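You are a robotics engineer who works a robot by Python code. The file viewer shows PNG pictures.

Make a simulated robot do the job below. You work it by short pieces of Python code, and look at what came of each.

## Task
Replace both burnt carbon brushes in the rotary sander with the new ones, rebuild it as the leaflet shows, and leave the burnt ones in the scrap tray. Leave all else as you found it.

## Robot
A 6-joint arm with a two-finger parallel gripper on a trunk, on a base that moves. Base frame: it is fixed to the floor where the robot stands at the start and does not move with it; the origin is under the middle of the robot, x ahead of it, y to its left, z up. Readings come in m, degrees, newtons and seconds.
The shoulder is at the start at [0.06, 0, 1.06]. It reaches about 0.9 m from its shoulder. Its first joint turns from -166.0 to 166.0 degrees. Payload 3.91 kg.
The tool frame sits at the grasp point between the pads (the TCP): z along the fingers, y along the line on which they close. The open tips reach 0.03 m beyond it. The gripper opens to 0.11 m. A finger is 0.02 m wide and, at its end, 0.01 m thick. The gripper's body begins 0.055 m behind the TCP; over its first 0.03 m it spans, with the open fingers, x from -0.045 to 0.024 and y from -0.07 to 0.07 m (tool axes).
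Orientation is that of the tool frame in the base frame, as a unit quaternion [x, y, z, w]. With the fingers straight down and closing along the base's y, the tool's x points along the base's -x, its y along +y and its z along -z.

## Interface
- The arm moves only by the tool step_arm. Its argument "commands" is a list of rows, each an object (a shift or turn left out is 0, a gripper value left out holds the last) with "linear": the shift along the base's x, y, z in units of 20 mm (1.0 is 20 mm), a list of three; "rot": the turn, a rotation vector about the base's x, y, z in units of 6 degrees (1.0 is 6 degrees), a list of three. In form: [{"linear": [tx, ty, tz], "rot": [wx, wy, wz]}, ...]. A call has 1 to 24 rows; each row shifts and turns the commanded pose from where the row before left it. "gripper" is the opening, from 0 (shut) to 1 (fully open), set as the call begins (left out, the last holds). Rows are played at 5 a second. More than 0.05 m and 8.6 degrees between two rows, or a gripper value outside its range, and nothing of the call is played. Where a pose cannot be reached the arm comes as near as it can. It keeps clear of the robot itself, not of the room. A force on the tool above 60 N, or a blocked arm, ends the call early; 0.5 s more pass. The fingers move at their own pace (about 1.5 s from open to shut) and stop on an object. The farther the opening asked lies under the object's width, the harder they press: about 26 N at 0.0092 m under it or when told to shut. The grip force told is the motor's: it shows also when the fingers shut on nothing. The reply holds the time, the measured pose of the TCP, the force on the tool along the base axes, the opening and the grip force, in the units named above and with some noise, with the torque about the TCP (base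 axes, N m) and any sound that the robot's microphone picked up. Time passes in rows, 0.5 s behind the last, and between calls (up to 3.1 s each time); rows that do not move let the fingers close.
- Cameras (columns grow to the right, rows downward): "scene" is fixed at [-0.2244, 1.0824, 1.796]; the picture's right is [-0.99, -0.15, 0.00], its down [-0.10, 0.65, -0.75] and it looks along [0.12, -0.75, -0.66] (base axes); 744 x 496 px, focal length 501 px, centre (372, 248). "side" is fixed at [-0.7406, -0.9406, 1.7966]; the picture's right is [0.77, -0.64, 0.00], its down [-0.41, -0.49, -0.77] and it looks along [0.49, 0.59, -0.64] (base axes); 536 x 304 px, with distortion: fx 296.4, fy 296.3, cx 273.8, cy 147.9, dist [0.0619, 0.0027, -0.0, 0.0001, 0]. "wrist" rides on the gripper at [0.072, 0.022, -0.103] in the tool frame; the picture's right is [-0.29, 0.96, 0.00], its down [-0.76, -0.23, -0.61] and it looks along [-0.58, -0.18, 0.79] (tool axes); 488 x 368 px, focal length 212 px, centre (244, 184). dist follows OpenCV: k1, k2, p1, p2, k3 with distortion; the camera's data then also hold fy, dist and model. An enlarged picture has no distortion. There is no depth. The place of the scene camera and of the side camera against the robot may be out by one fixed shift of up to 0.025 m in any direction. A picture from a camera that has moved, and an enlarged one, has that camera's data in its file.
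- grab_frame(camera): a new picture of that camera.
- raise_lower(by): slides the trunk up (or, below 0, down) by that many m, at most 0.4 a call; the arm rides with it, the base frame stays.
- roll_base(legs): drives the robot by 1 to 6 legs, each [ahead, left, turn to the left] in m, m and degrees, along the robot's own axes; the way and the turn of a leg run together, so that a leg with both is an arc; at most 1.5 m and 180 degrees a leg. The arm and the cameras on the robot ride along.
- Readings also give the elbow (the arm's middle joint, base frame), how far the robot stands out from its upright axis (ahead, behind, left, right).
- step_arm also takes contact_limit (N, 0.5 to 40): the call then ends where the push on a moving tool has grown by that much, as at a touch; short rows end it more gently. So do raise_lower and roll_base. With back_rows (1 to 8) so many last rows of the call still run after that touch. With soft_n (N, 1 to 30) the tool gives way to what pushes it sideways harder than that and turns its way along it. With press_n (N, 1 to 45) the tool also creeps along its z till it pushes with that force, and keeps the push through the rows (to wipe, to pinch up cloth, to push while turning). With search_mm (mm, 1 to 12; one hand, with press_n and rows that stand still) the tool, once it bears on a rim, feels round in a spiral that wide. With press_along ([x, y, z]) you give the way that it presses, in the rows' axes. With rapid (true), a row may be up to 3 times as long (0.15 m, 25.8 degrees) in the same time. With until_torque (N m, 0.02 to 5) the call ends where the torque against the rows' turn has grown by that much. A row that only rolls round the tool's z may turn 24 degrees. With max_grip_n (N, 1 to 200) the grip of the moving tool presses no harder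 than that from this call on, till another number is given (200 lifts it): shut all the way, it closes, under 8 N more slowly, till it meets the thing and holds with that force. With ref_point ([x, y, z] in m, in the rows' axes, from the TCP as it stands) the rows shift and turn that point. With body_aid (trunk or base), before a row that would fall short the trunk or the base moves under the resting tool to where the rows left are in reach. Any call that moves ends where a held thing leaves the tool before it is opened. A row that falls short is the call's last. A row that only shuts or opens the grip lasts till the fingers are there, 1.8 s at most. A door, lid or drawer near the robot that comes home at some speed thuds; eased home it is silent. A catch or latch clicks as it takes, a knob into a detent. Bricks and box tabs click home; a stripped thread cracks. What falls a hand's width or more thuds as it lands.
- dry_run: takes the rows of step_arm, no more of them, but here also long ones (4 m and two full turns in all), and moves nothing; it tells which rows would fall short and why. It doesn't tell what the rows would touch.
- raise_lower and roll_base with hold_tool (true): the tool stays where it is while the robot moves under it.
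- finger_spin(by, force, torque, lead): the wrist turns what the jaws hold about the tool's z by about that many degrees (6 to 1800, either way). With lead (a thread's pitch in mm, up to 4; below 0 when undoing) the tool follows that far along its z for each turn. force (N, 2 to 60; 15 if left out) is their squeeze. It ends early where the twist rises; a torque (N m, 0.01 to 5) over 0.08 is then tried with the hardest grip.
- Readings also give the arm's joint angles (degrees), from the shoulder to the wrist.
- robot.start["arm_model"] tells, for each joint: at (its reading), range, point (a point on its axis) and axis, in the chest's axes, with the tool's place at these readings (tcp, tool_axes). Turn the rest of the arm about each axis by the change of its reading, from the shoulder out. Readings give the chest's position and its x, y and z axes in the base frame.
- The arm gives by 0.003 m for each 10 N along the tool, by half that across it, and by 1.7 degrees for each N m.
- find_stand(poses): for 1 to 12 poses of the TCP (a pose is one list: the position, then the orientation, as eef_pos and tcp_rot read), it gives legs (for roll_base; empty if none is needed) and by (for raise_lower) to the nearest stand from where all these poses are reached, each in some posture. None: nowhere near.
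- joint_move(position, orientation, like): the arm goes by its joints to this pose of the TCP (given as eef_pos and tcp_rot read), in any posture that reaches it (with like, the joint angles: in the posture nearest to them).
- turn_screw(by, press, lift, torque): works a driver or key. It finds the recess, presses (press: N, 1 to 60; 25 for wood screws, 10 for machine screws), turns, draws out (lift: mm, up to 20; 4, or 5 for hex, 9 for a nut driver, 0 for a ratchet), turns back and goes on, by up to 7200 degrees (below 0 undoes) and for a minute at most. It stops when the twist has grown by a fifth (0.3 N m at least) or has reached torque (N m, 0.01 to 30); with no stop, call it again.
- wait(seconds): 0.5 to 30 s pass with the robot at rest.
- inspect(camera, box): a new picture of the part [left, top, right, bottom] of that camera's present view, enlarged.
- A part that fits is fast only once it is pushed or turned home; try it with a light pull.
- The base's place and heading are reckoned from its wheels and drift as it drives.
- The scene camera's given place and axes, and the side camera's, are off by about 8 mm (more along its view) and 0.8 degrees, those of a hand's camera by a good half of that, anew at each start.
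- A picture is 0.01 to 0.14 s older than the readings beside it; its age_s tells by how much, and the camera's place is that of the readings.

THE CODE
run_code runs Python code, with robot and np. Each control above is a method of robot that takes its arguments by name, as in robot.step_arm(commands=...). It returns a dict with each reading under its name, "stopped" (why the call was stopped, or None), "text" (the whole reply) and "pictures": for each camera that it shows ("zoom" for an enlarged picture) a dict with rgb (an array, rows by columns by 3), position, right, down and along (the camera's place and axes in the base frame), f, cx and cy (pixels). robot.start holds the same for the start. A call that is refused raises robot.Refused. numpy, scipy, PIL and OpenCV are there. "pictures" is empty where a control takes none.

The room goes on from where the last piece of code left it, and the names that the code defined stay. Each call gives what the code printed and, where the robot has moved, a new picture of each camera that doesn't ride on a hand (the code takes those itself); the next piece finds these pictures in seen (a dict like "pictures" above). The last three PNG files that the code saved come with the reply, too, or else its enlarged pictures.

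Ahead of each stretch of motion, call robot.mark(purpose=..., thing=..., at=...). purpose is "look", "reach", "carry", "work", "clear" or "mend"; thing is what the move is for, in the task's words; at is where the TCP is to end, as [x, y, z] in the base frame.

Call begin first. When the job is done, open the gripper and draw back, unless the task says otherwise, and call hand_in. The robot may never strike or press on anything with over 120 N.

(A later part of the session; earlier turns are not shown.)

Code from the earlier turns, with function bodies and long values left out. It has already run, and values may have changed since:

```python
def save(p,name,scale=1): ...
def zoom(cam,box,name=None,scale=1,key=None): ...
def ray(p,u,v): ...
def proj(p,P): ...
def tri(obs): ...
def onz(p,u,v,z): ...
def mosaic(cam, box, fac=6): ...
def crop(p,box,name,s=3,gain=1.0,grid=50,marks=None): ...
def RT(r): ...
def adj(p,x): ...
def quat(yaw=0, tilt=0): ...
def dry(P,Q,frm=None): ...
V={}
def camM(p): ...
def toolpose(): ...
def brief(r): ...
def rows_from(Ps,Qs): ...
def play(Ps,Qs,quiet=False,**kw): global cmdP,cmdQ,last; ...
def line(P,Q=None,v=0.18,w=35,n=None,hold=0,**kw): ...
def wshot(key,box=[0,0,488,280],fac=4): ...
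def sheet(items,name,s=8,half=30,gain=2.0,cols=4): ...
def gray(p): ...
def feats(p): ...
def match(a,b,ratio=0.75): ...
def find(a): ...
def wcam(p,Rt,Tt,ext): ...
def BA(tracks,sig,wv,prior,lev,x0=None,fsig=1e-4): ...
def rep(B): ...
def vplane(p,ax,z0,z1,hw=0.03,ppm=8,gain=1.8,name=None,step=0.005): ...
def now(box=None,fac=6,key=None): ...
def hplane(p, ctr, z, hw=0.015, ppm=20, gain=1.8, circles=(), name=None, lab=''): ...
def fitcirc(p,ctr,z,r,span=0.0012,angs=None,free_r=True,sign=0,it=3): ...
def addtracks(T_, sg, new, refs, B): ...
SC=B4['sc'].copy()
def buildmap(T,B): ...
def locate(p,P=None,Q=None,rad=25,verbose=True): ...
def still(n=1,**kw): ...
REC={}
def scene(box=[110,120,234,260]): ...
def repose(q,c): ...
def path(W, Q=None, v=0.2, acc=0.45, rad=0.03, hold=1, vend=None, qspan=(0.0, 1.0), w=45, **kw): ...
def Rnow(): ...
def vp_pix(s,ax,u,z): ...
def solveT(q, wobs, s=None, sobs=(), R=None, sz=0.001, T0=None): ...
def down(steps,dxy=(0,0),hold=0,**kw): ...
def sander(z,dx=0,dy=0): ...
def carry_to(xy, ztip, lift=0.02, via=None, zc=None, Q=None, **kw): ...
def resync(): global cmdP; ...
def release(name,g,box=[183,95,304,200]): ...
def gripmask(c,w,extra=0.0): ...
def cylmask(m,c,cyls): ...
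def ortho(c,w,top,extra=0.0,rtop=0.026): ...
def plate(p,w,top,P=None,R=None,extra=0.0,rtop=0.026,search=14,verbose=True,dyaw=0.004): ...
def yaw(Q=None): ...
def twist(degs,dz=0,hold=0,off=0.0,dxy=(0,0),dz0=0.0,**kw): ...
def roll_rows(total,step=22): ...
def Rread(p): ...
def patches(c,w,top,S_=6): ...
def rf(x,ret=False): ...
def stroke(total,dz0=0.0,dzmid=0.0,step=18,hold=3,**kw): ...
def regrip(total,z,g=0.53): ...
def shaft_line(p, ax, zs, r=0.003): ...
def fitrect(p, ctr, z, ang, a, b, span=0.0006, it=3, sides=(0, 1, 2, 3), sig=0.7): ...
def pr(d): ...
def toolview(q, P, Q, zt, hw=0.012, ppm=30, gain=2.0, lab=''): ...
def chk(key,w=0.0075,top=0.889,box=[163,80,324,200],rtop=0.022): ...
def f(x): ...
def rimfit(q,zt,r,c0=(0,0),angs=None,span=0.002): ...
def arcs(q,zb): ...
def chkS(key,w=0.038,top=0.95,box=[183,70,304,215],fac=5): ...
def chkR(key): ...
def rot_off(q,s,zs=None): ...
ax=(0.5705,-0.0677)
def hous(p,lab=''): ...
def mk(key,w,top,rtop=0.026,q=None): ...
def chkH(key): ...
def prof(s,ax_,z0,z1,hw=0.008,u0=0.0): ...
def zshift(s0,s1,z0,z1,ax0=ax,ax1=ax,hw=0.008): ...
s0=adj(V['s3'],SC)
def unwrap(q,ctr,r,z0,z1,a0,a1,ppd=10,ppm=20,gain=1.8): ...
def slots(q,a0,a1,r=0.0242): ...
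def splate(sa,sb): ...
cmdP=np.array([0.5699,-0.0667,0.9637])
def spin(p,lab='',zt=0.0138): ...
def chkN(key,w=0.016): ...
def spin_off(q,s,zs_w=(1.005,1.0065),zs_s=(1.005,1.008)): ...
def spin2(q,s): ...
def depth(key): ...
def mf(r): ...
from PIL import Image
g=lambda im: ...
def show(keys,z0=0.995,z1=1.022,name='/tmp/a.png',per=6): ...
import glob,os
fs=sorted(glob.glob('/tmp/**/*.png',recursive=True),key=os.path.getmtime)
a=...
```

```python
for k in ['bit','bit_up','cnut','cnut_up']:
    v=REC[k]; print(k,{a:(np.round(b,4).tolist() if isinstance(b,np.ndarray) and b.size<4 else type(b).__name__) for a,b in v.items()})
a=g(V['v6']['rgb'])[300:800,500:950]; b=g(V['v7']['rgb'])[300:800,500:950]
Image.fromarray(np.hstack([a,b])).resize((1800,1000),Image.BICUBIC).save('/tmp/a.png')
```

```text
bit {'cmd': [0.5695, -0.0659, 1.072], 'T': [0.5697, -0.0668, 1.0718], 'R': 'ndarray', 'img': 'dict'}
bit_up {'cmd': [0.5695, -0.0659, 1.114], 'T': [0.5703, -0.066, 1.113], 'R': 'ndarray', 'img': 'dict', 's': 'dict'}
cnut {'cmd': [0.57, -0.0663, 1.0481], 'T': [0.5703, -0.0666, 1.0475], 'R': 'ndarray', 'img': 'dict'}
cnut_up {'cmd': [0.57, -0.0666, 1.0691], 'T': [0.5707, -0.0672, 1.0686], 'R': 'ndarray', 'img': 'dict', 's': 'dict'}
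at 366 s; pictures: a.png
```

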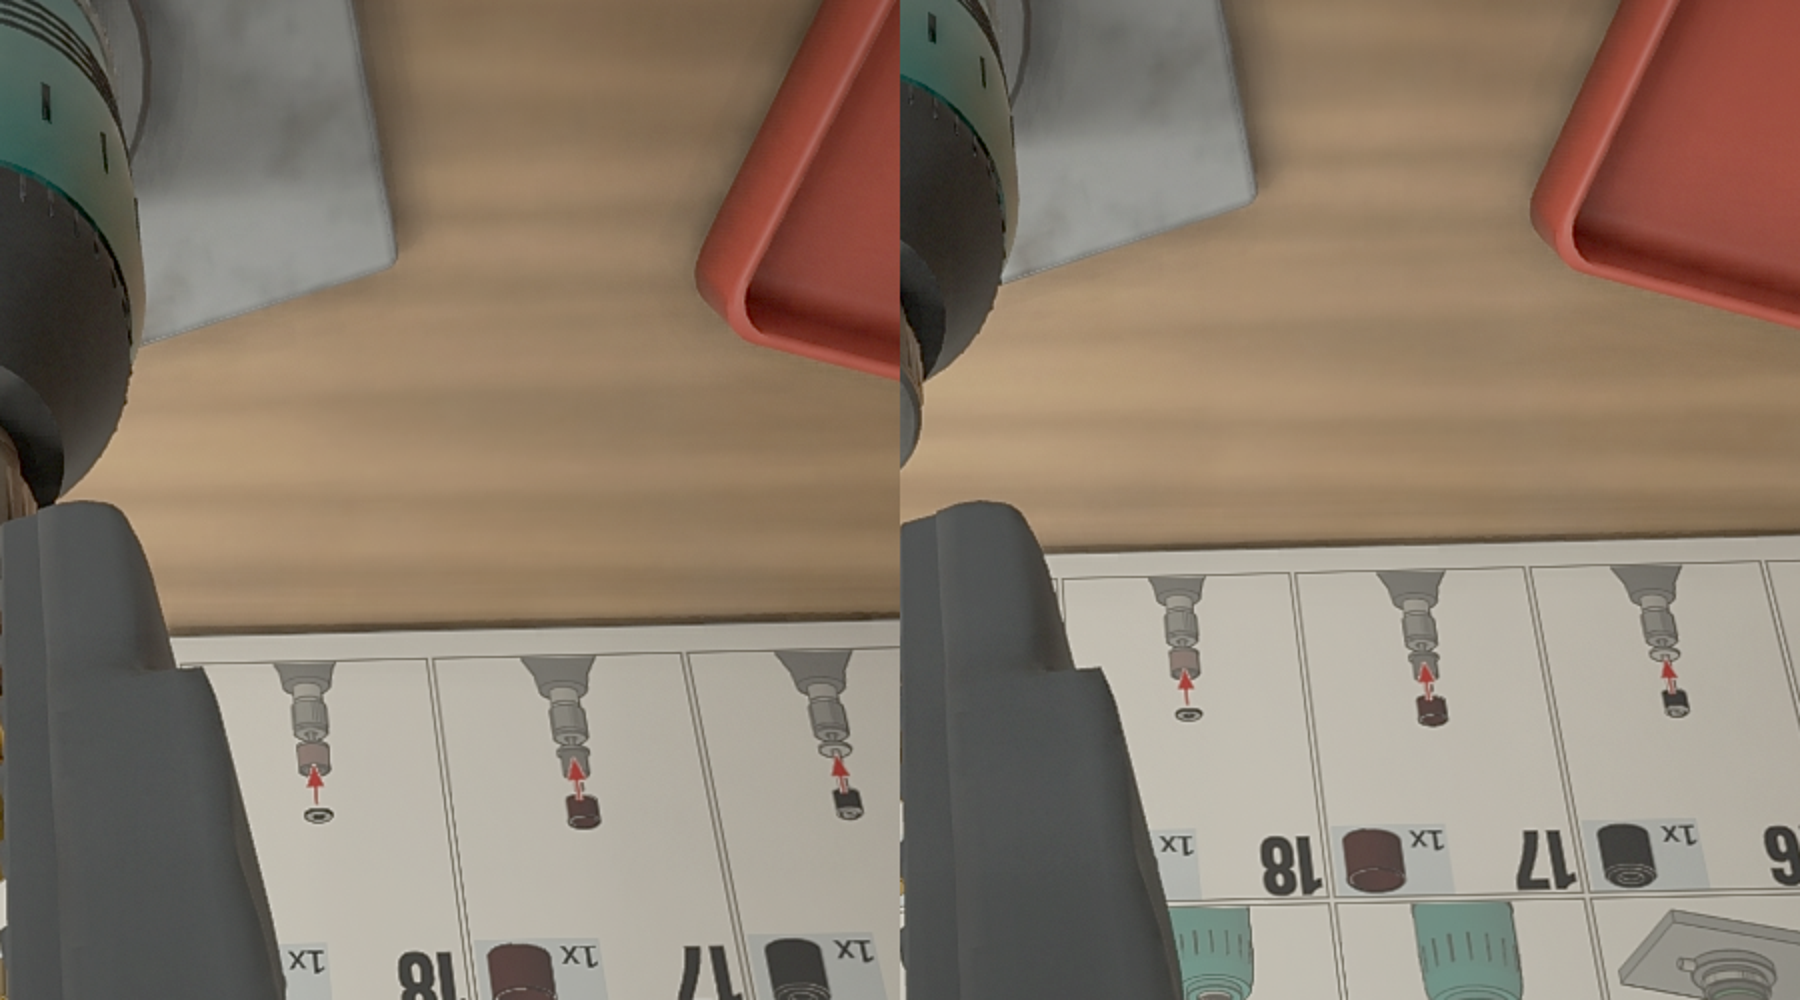

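```python
p=REC['cnut_up']['s']; print(p['position'],V['s102']['position'],V['s3']['position'], p['along'],V['s102']['along'])
def A(p): 
    return p if np.allclose(p['along'],V['s102']['along'],atol=1e-4) else adj(p,SC)
a=[vplane(A(REC['cnut_up']['s']),ax,0.99,1.03,hw=0.014,ppm=18,gain=2.2),vplane(V['s84'],ax,0.99,1.03,hw=0.014,ppm=18,gain=2.2),vplane(V['s102'],ax,0.99,1.03,hw=0.014,ppm=18,gain=2.2)]
Image.fromarray(np.hstack(a)).save('/tmp/a.png')
a=g(V['v6']['rgb'])[350:850,250:650]; b=g(V['v7']['rgb'])[350:850,250:650]
Image.fromarray(np.hstack([a,b])).resize((1600,1000),Image.BICUBIC).save('/tmp/b.png')
```

```text
[-0.225   1.0835  1.8023] [-0.225   1.0835  1.8023] [-0.2244  1.0824  1.796 ] [ 0.1243 -0.7479 -0.652 ] [ 0.1243 -0.7479 -0.652 ]
at 366 s; pictures: a.png, b.png
```

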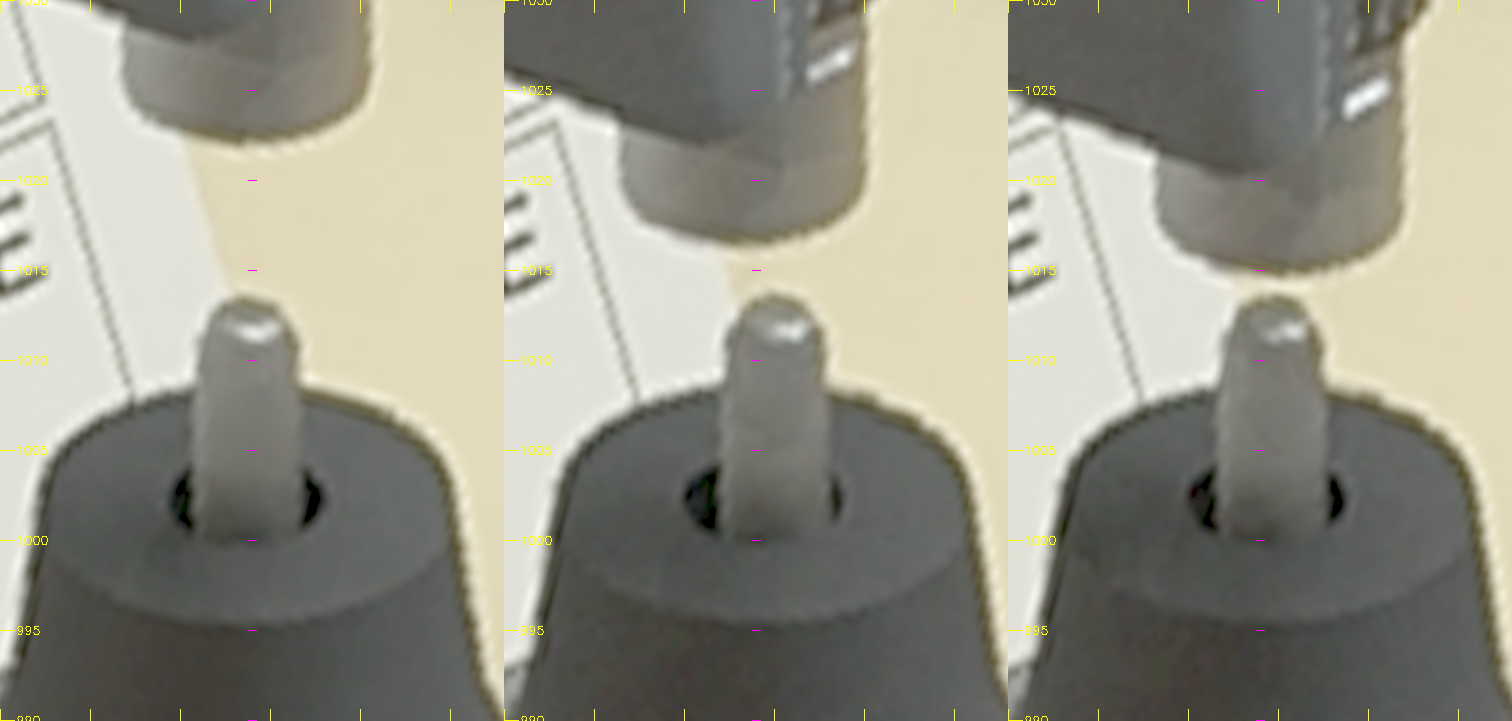

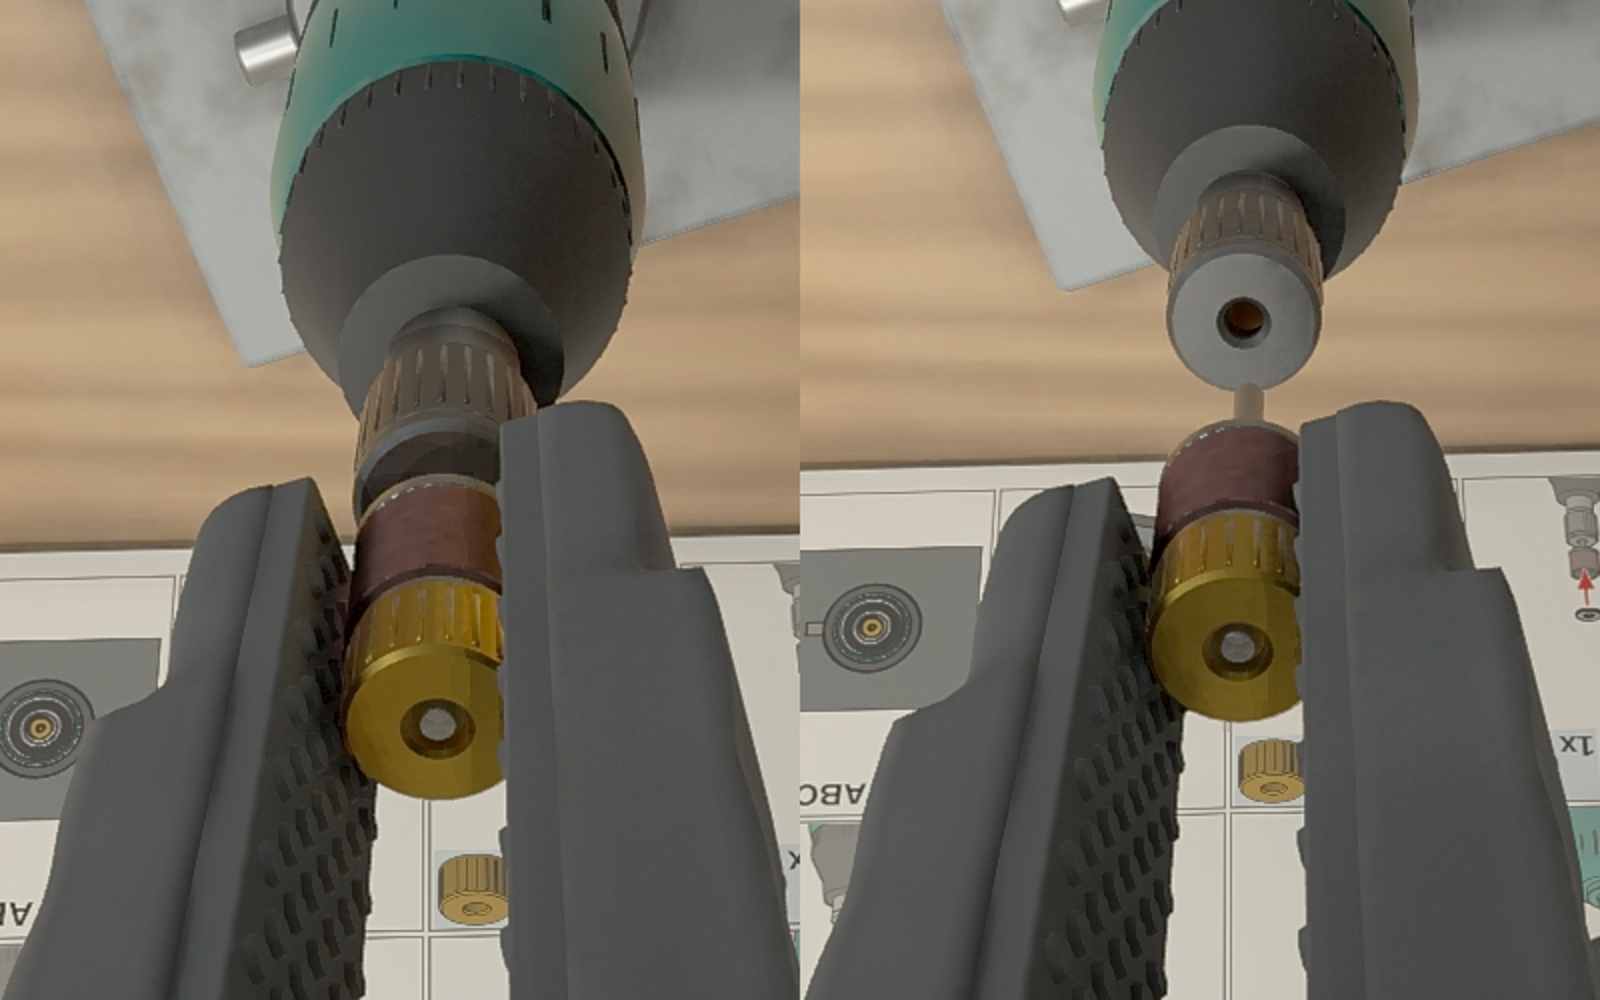

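```python
robot.mark(purpose='clear',thing='spindle',at=[0.5700,-0.0672,1.072])
r=down([0.8],gripper=0.24,max_grip_n=200,hold=1)
r=down([-3,-7,-7,-5],dxy=(0,0.0004),hold=0)
T=depth('114'); print(T, zshift(s0,V['s114'],0.998,1.02))
```

```text
t=367.2 eef=[0.5696, -0.0686, 1.0503] cam=[ 0.5698 -0.0689  1.0491] cmd=[ 0.57   -0.0677  1.05  ] rotErr=[0.05 0.11 0.13] F=[-0.2, 0.5, 0.6] M=[0.0, 0.01, 0.02] w=0.0262 g=0.0 stop=None joints allow a turn about the tool's z of: [140.0, -200.0]
t=368.3 eef=[0.5707, -0.0686, 1.0713] cam=[ 0.5711 -0.0696  1.0723] cmd=[ 0.57   -0.0673  1.072 ] rotErr=[0.1  0.1  0.03] F=[0.4, 0.4, 0.4] M=[-0.02, -0.02, 0.02] w=0.0262 g=0.0 stop=None joints allow a turn about the tool's z of: [140.0, -200.0]
(array([ 570.1219,  -68.1111, 1070.4113]), (np.float64(-1.3), np.float64(0.086))) (np.float64(1.25), np.float64(0.964))
at 368 s; pictures: scene, side, 3608_zoom.png, 3609_zoom.png, 3611_zoom.png
```

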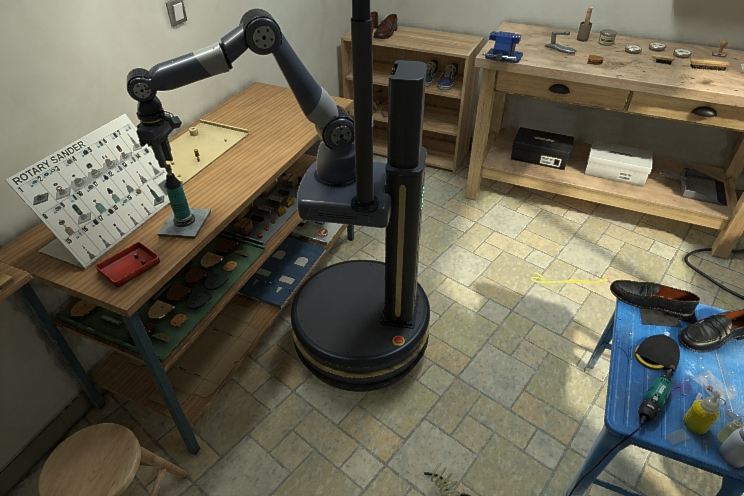

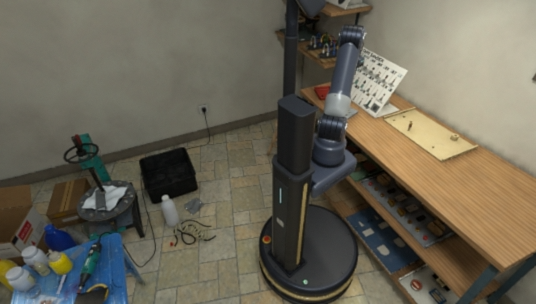

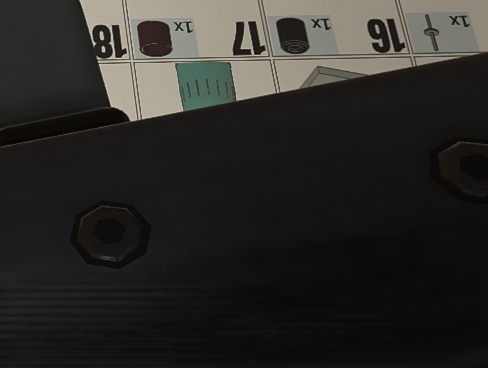

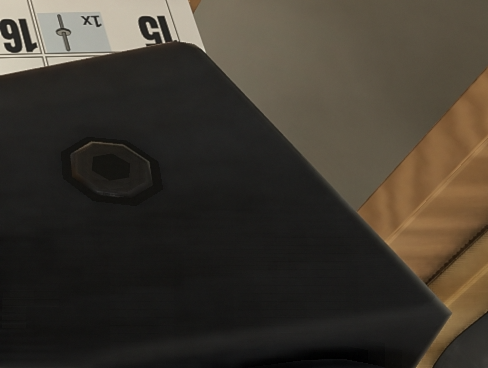

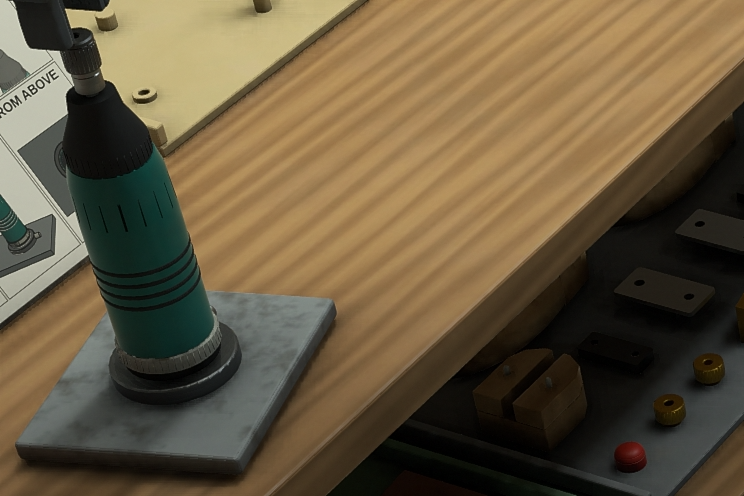

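```python
robot.mark(purpose='work',thing='spindle',at=[0.5697,-0.0672,1.0635])
r=still(1,gripper=0.0)
r=down([4,8,7,2],dxy=(-0.0004,0),hold=6)
print(r['text'])
print(depth('115'))
a=[vplane(V['s110'],ax,0.99,1.05,hw=0.02,ppm=14,gain=2.2),vplane(V['s114'],ax,0.99,1.05,hw=0.02,ppm=14,gain=2.2),vplane(V['s115'],ax,0.99,1.05,hw=0.02,ppm=14,gain=2.2)]
Image.fromarray(np.hstack(a)).save('/tmp/a.png')
print('spindle',zshift(s0,V['s115'],0.998,1.02))
```

```text
t=369.1 eef=[0.5707, -0.0686, 1.0714] cam=[ 0.571  -0.0696  1.0724] cmd=[ 0.57   -0.0673  1.072 ] rotErr=[0.03 0.16 0.04] F=[-0.1, 0.0, 0.1] M=[0.02, -0.02, 0.01] w=0.0 g=20.1 stop=None mean force: [-0.3, -0.17, -0.1] | joints allow a turn about the tool's z of: [140.0, -200.0]
t=371.2 eef=[0.5702, -0.0688, 1.0644] cam=[ 0.5687 -0.0691  1.0626] cmd=[ 0.5696 -0.0673  1.051 ] rotErr=[ 0.4  -0.61  0.05] F=[0.4, 0.8, 28.7] M=[0.05, -0.11, 0.04] w=0.0 g=20.8 stop=None mean force: [0.28, 0.18, 28.69] | joints allow a turn about the tool's z of: [140.0, -200.0]
time: 371.2
eef_pos: [0.5702, -0.0688, 1.0644]
tcp_rot: [-0.001, 1.0, 0.004, 0.005]
ft_force: [0.4, 0.8, 28.7]
mean force: [0.28, 0.18, 28.69]
ft_torque: [0.05, -0.11, 0.04]
width: 0.0
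grasp_force: 20.8
joint angles: [-30.8, 36.1, 0.0, 66.5, 0.2, 76.7, 29.8]
elbow: [0.2904, -0.2313, 1.3723]
joints allow a turn about the tool's z of: [140.0, -200.0]
trunk travel left (down, up): [-0.5, 0.09]
robot x, y, heading: [0.0632, -0.3259, -1.0]
stands out: [0.552, 0.296, 0.321, 0.296]
chest position: [0.0644, -0.324, 1.0602]
chest axes: [[0.9999, -0.017, 0.0006], [0.017, 0.9999, -0.0003], [-0.0006, 0.0003, 1.0]]
(array([ 568.2312,  -68.1221, 1062.3013]), (np.float64(2.0), np.float64(0.568)))
spindle (np.float64(-0.8), np.float64(0.981))
at 371 s; pictures: scene, side, a.png
```

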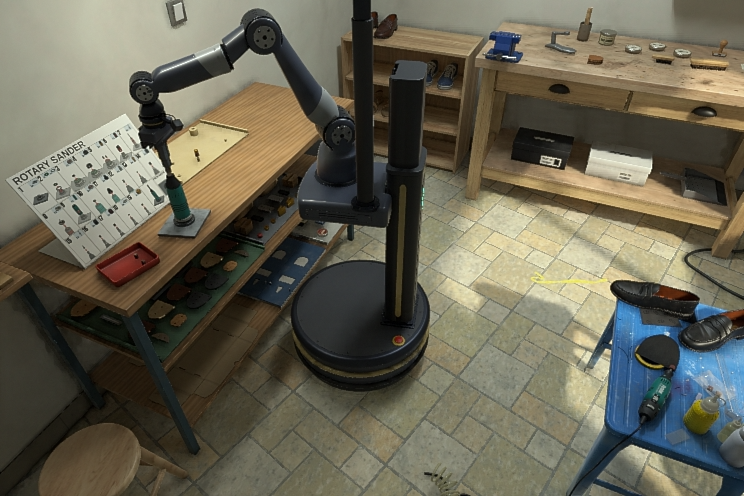

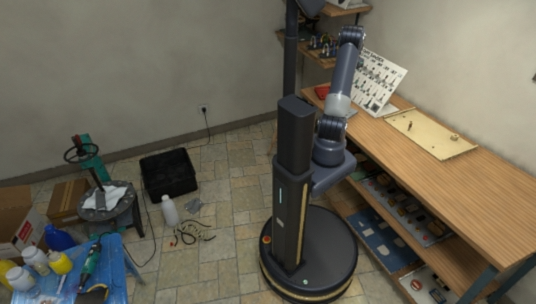

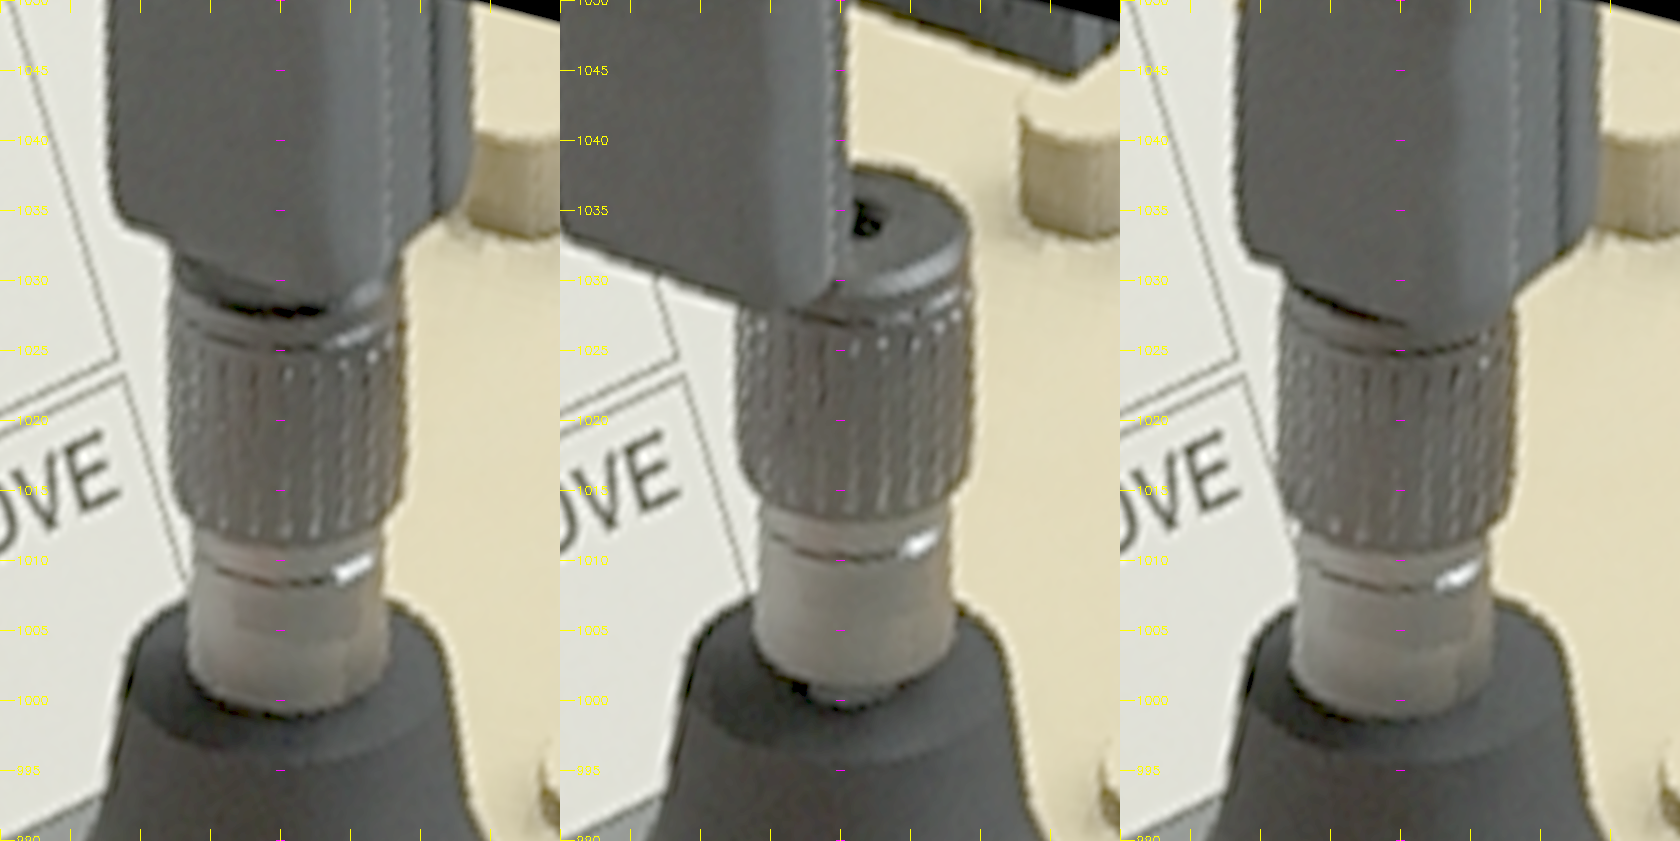

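```python
r=down([2,2],hold=3)
robot.mark(purpose='clear',thing='spindle',at=[float(cmdP[0]),float(cmdP[1]),1.069])
r=down([-3,-6,-6,-4.5,-2.5],hold=1)
print(depth('116'))
a=[vplane(V['s110'],ax,0.99,1.05,hw=0.02,ppm=14,gain=2.2),vplane(V['s115'],ax,0.99,1.05,hw=0.02,ppm=14,gain=2.2),vplane(V['s116'],ax,0.99,1.05,hw=0.02,ppm=14,gain=2.2)]
Image.fromarray(np.hstack(a)).save('/tmp/a.png')
print('spindle',zshift(s0,V['s116'],0.998,1.02),zshift(V['s110'],V['s116'],0.998,1.02))
```

```text
t=372.3 eef=[0.5697, -0.0684, 1.0633] cam=[ 0.5695 -0.0687  1.0631] cmd=[ 0.5696 -0.0673  1.047 ] rotErr=[ 0.34 -0.73  0.01] F=[-0.9, -2.4, 33.6] M=[-0.04, -0.05, 0.03] w=0.0 g=20.4 stop=None mean force: [-0.28, -1.82, 34.17] | joints allow a turn about the tool's z of: [140.0, -200.0]
t=373.6 eef=[0.5711, -0.0667, 1.0672] cam=[ 0.571  -0.0674  1.0679] cmd=[ 0.5696 -0.0673  1.069 ] rotErr=[0.03 0.15 0.06] F=[0.0, 0.4, 0.1] M=[-0.02, 0.01, -0.03] w=0.0 g=20.6 stop=None joints allow a turn about the tool's z of: [140.0, -200.0]
(array([ 570.0024,  -66.4363, 1066.5602]), (np.float64(-0.65), np.float64(0.069)))
spindle (np.float64(-0.15), np.float64(0.972)) (np.float64(0.15), np.float64(0.986))
at 374 s; pictures: scene, side, a.png
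```

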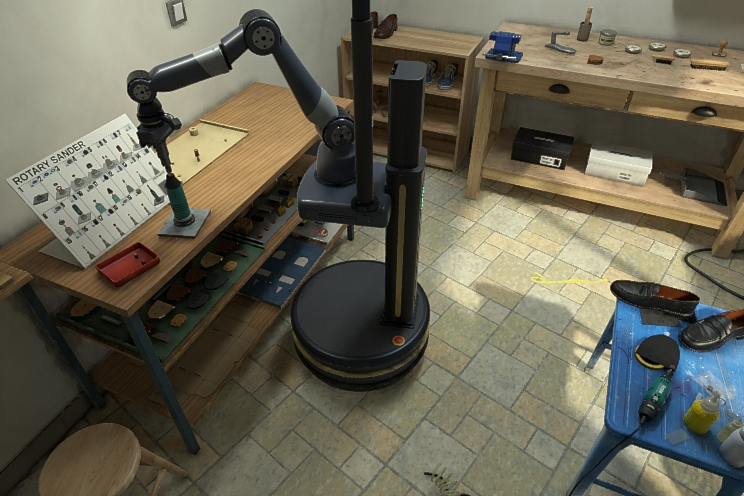

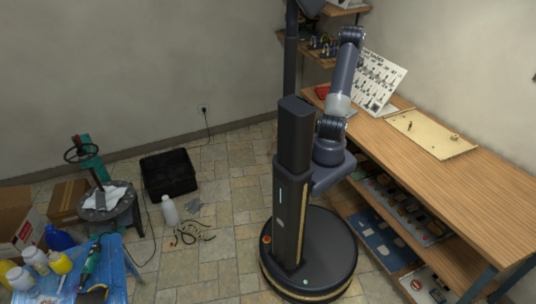

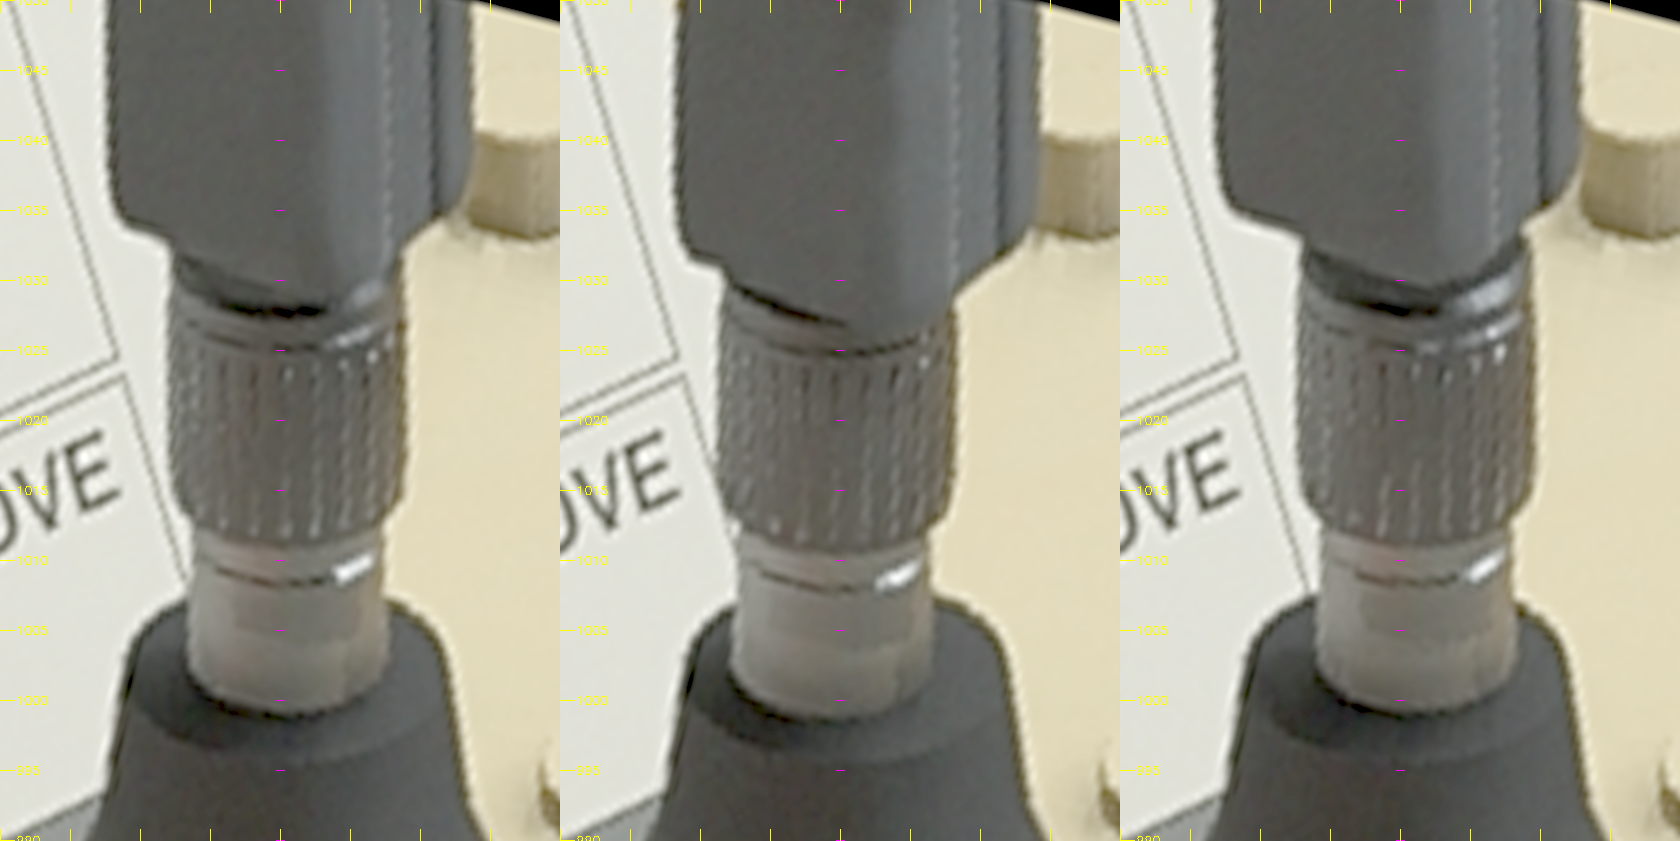

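```python
robot.mark(purpose='reach',thing='spindle',at=[0.5694,-0.0676,1.049])
r=still(1,gripper=0.24)
r=down([3,6,6,3.5,1.5],dxy=(-0.0002,-0.0003),hold=1)
print(depth('117'))
q=chkN('117b')
Image.fromarray(np.hstack([g(V['q111b']['rgb']),g(q['rgb'])])).save('/tmp/b.png')
```

```text
t=374.4 eef=[0.571, -0.0668, 1.0672] cam=[ 0.5709 -0.0675  1.068 ] cmd=[ 0.5696 -0.0673  1.069 ] rotErr=[-0.03  0.19  0.07] F=[-0.3, 0.4, 1.3] M=[0.01, -0.01, -0.01] w=0.0261 g=0.1 stop=None mean force: [-0.3, 0.03, 0.0] | joints allow a turn about the tool's z of: [140.0, -200.0]
t=375.7 eef=[0.5685, -0.0669, 1.0477] cam=[ 0.5703 -0.0689  1.0463] cmd=[ 0.5694 -0.0676  1.049 ] rotErr=[-0.06  0.03  0.13] F=[0.0, -0.5, 0.1] M=[-0.04, -0.04, 0.01] w=0.0261 g=0.0 stop=None joints allow a turn about the tool's z of: [140.0, -200.0]
(array([ 568.356 ,  -67.8981, 1045.1256]), (np.float64(1.45), np.float64(0.624)))
located [ 568.55  -67.99 1045.36] dev mm [-0.85 -0.39 -3.65] deg [-0.03  0.12  0.02] inl 62 / 96 sd [0.19 0.1  0.12]
at 376 s; pictures: scene, side, b.png
```

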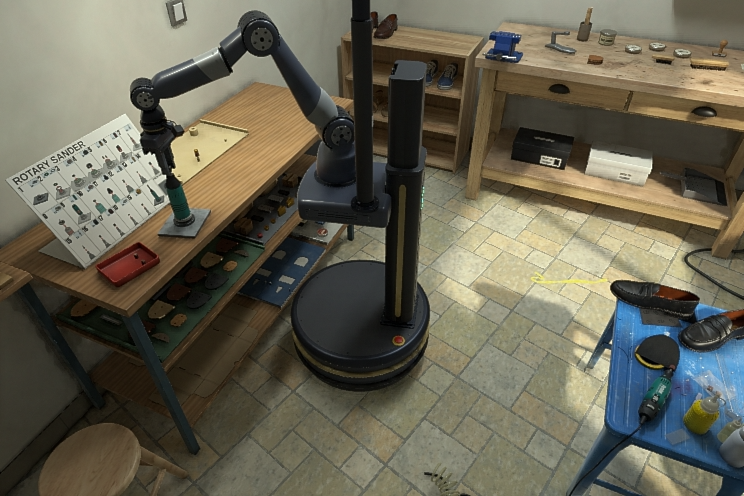

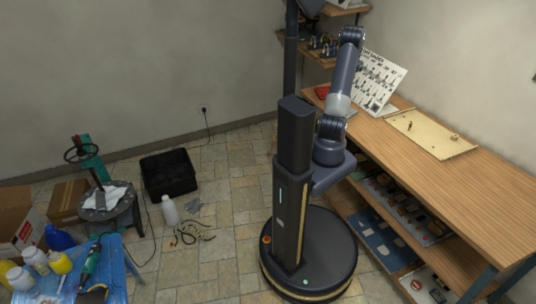

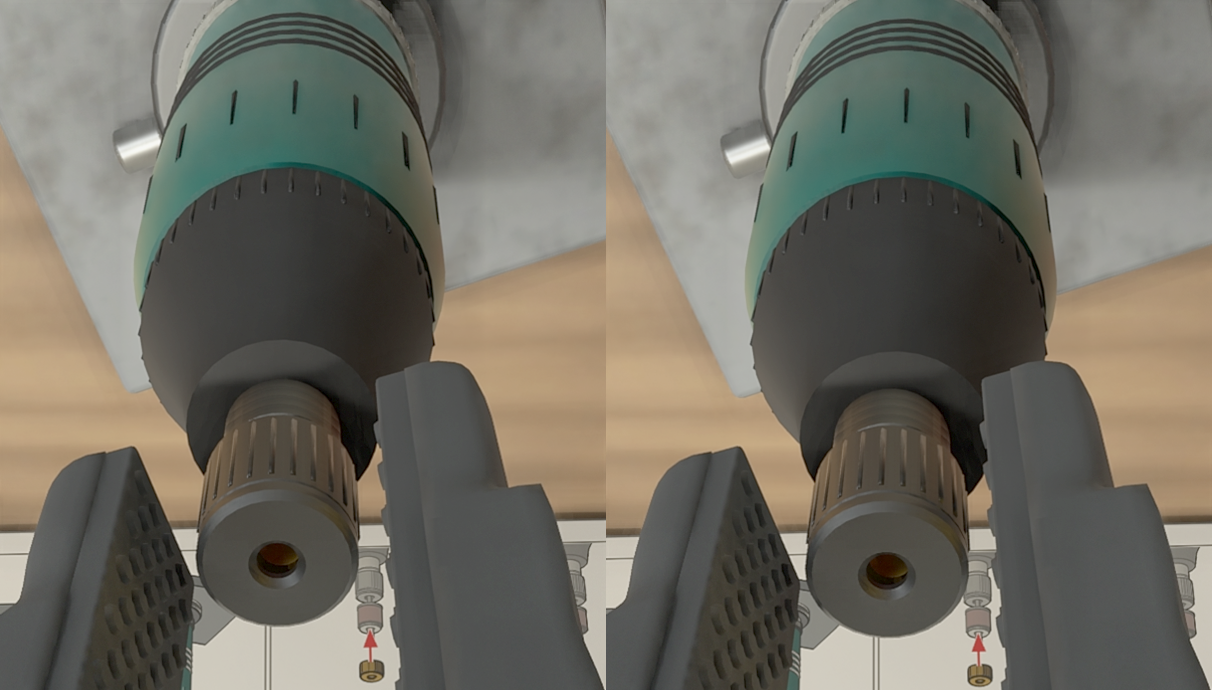

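```python
import re
def meanF(r):
    m=re.search(r'mean force: \[([^\]]*)\]',r['text']); return np.array([float(x) for x in m.group(1).split(',')])
robot.mark(purpose='work',thing='spindle',at=[0.5694,-0.0674,1.051])
r=down([0],dxy=(0,0.0002),hold=5,gripper=0.0,max_grip_n=8)
T0,_=depth('118'); print('T0',T0,meanF(r))
for i in range(4):
    r=down([-0.5],hold=4,quiet=True)
    T,_=depth('119_%d'%i); F=meanF(r); print(i,np.round(T-T0,2),F, zshift(V['s118'],V['s119_%d'%i],1.006,1.013))
    if F[2]<-1.5 or T[2]-T0[2]>0.6: break
a=[vplane(V[k],ax,0.99,1.04,hw=0.014,ppm=14,gain=2.2) for k in ['s117','s118','s119_%d'%i]]
Image.fromarray(np.hstack(a)).save('/tmp/a.png')
```

```text
t=377.9 eef=[0.568, -0.068, 1.0472] cam=[ 0.5699 -0.0687  1.047 ] cmd=[ 0.5694 -0.0674  1.049 ] rotErr=[-0.25  0.28  0.18] F=[-0.3, 0.1, 0.3] M=[-0.01, 0.03, -0.02] w=0.0167 g=7.3 stop=None mean force: [0.19, 0.09, 0.29] | joints allow a turn about the tool's z of: [140.0, -200.0]
T0 [ 569.3975  -68.0639 1045.506 ] [0.19 0.09 0.29]
0 [-0.46 -0.07  0.28] [ 0.81  0.76 -0.03] (np.float64(-0.1), np.float64(0.994))
1 [-0.44 -0.02  1.73] [0.57 0.48 0.86] (np.float64(1.35), np.float64(0.782))
at 380 s; pictures: scene, side, a.png
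```

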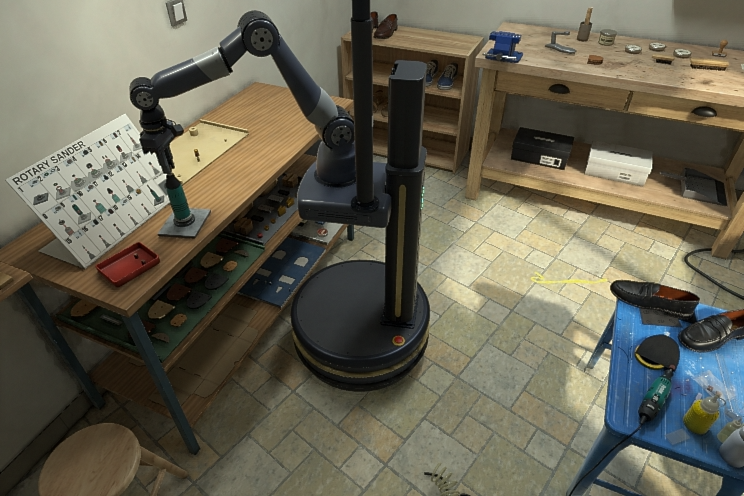

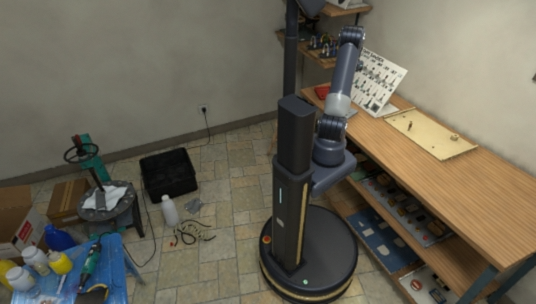

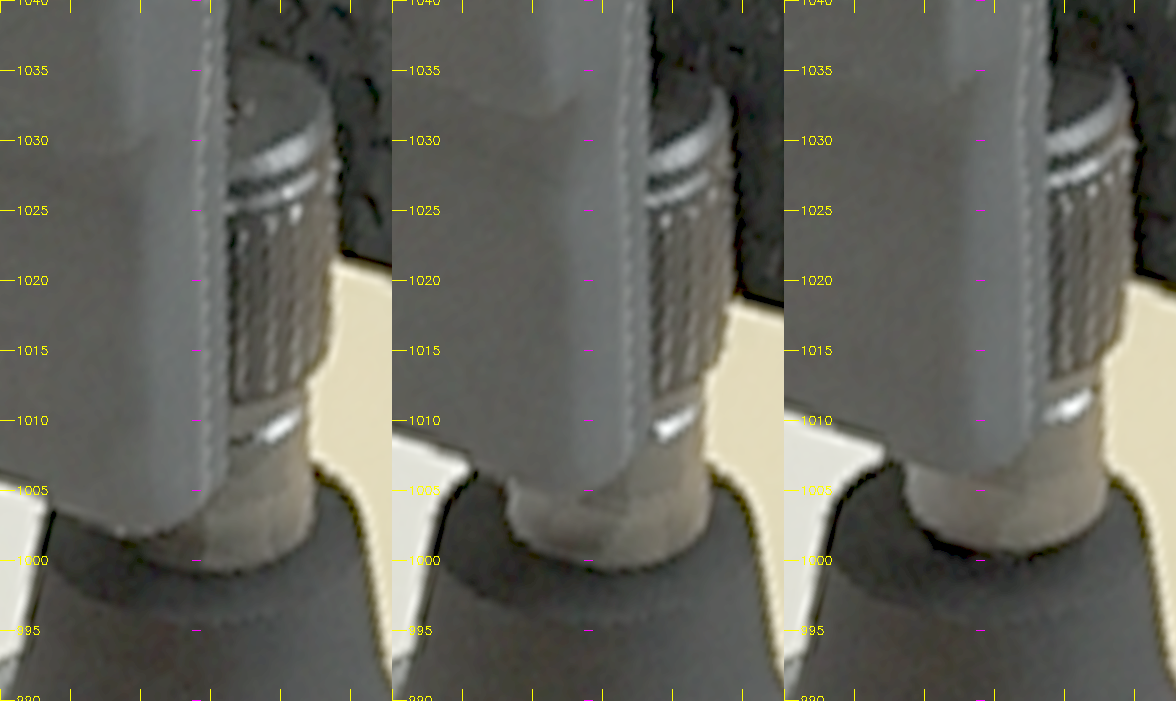

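```python
robot.mark(purpose='work',thing='spindle',at=[0.5704,-0.0668,1.0497])
r=down([0.3],dxy=(0.0010,0.0005),hold=3,gripper=0.0,max_grip_n=18)
print(depth('120'))
r=twist([-4]+[-8]*14+[-4],hold=4,off=-0.00085,until_torque=0.15)
print(r['text']); print(yaw())
s=scene(); V['s121']=s
a=[vplane(V[k],ax,0.99,1.04,hw=0.014,ppm=14,gain=2.2) for k in ['s118','s119_1','s120','s121']]
Image.fromarray(np.hstack(a)).save('/tmp/a.png')
```

```text
t=381.0 eef=[0.5705, -0.0695, 1.0485] cam=[ 0.5713 -0.0691  1.0486] cmd=[ 0.5704 -0.0669  1.0497] rotErr=[ 0.21 -0.03  0.09] F=[0.3, 0.0, 0.8] M=[0.01, -0.01, 0.02] w=0.0164 g=15.3 stop=None mean force: [0.11, -0.07, -0.14] | joints allow a turn about the tool's z of: [140.0, -200.0]
(array([ 570.6202,  -68.3851, 1047.3507]), (np.float64(-0.95), np.float64(0.992)))
t=385.1 eef=[0.5708, -0.0699, 1.049] cam=[ 0.5689 -0.0693  1.0476] cmd=[ 0.5691 -0.0676  1.0497] rotErr=[0.16 0.12 0.08] F=[-0.3, 0.4, 3.1] M=[0.02, -0.01, 0.02] w=0.0164 g=15.5 stop=None mean force: [0.2, 0.4, 2.16] | joints allow a turn about the tool's z of: [20.0, -320.0]
time: 385.1
eef_pos: [0.5708, -0.0699, 1.049]
tcp_rot: [0.866, 0.501, 0.001, 0.0]
ft_force: [-0.3, 0.4, 3.1]
mean force: [0.2, 0.4, 2.16]
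ft_torque: [0.02, -0.01, 0.02]
width: 0.0164
grasp_force: 15.5
joint angles: [-30.8, 37.1, 0.0, 67.6, 0.1, 75.2, 149.8]
elbow: [0.2949, -0.2265, 1.3712]
joints allow a turn about the tool's z of: [20.0, -320.0]
trunk travel left (down, up): [-0.5, 0.09]
robot x, y, heading: [0.0632, -0.3259, -1.0]
stands out: [0.58, 0.296, 0.341, 0.296]
chest position: [0.0648, -0.3219, 1.0604]
chest axes: [[0.9999, -0.017, -0.0006], [0.017, 0.9999, -0.001], [0.0007, 0.001, 1.0]]
-119.99999999999999
at 385 s; pictures: scene, side, a.png
```

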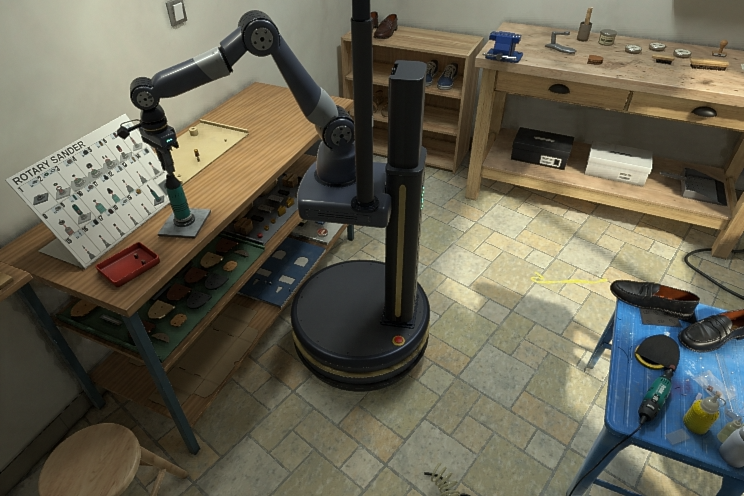

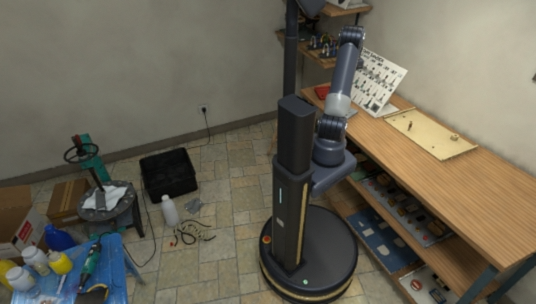

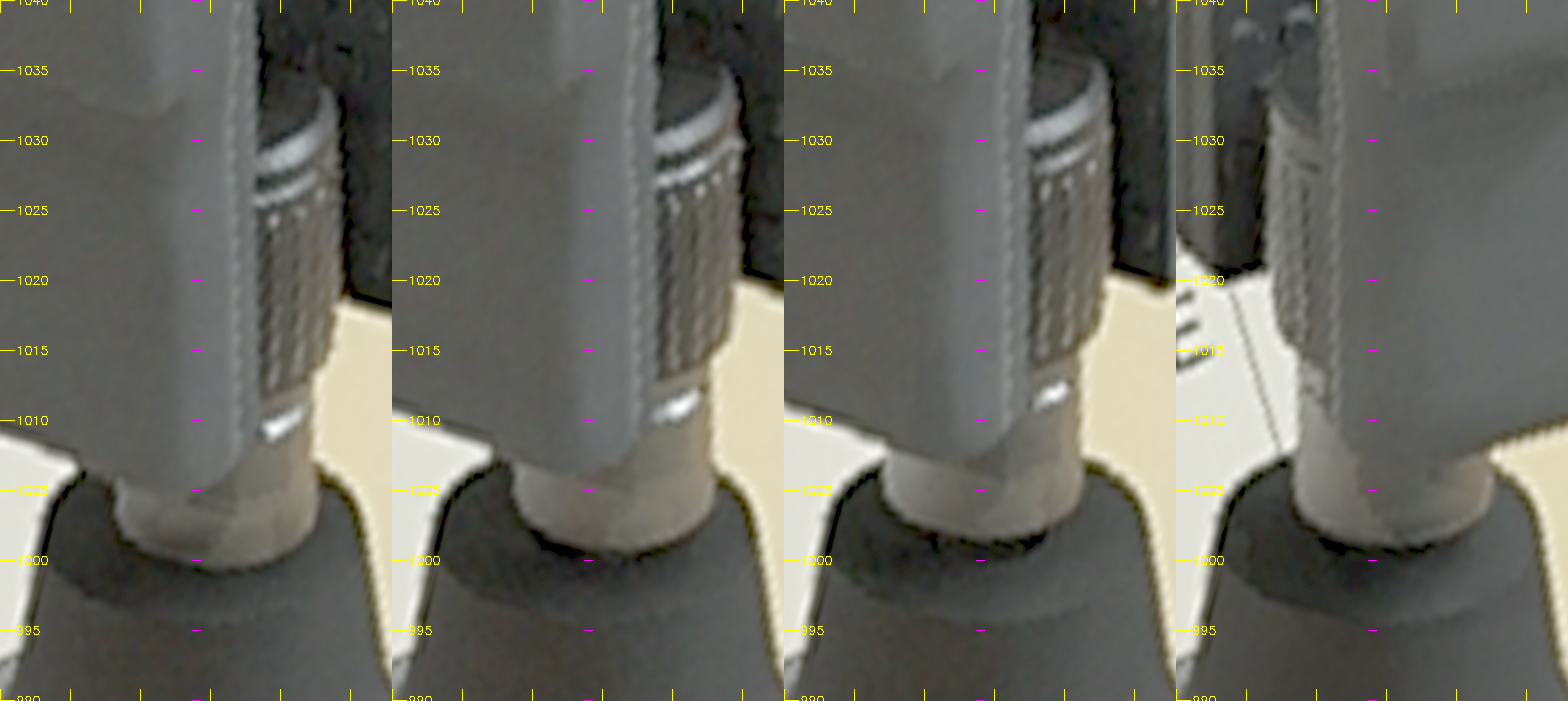

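```python
r=down([-0.8,-0.8,-0.8],hold=6)
s=scene(); V['s122']=s
a=[vplane(V[k],ax,0.99,1.04,hw=0.014,ppm=14,gain=2.2) for k in ['s121','s122']]
Image.fromarray(np.hstack(a)).save('/tmp/a.png')
print(zshift(V['s121'],s,1.01,1.035))
```

```text
t=387.0 eef=[0.57, -0.0692, 1.0506] cam=[ 0.569  -0.0697  1.0498] cmd=[ 0.5691 -0.0676  1.0521] rotErr=[0.06 0.18 0.13] F=[0.7, 1.5, -0.8] M=[0.02, -0.04, -0.04] w=0.0164 g=15.3 stop=None mean force: [0.62, 0.44, -0.76] | joints allow a turn about the tool's z of: [20.0, -320.0]
(np.float64(1.65), np.float64(0.994))
at 387 s; pictures: scene, side, a.png
```

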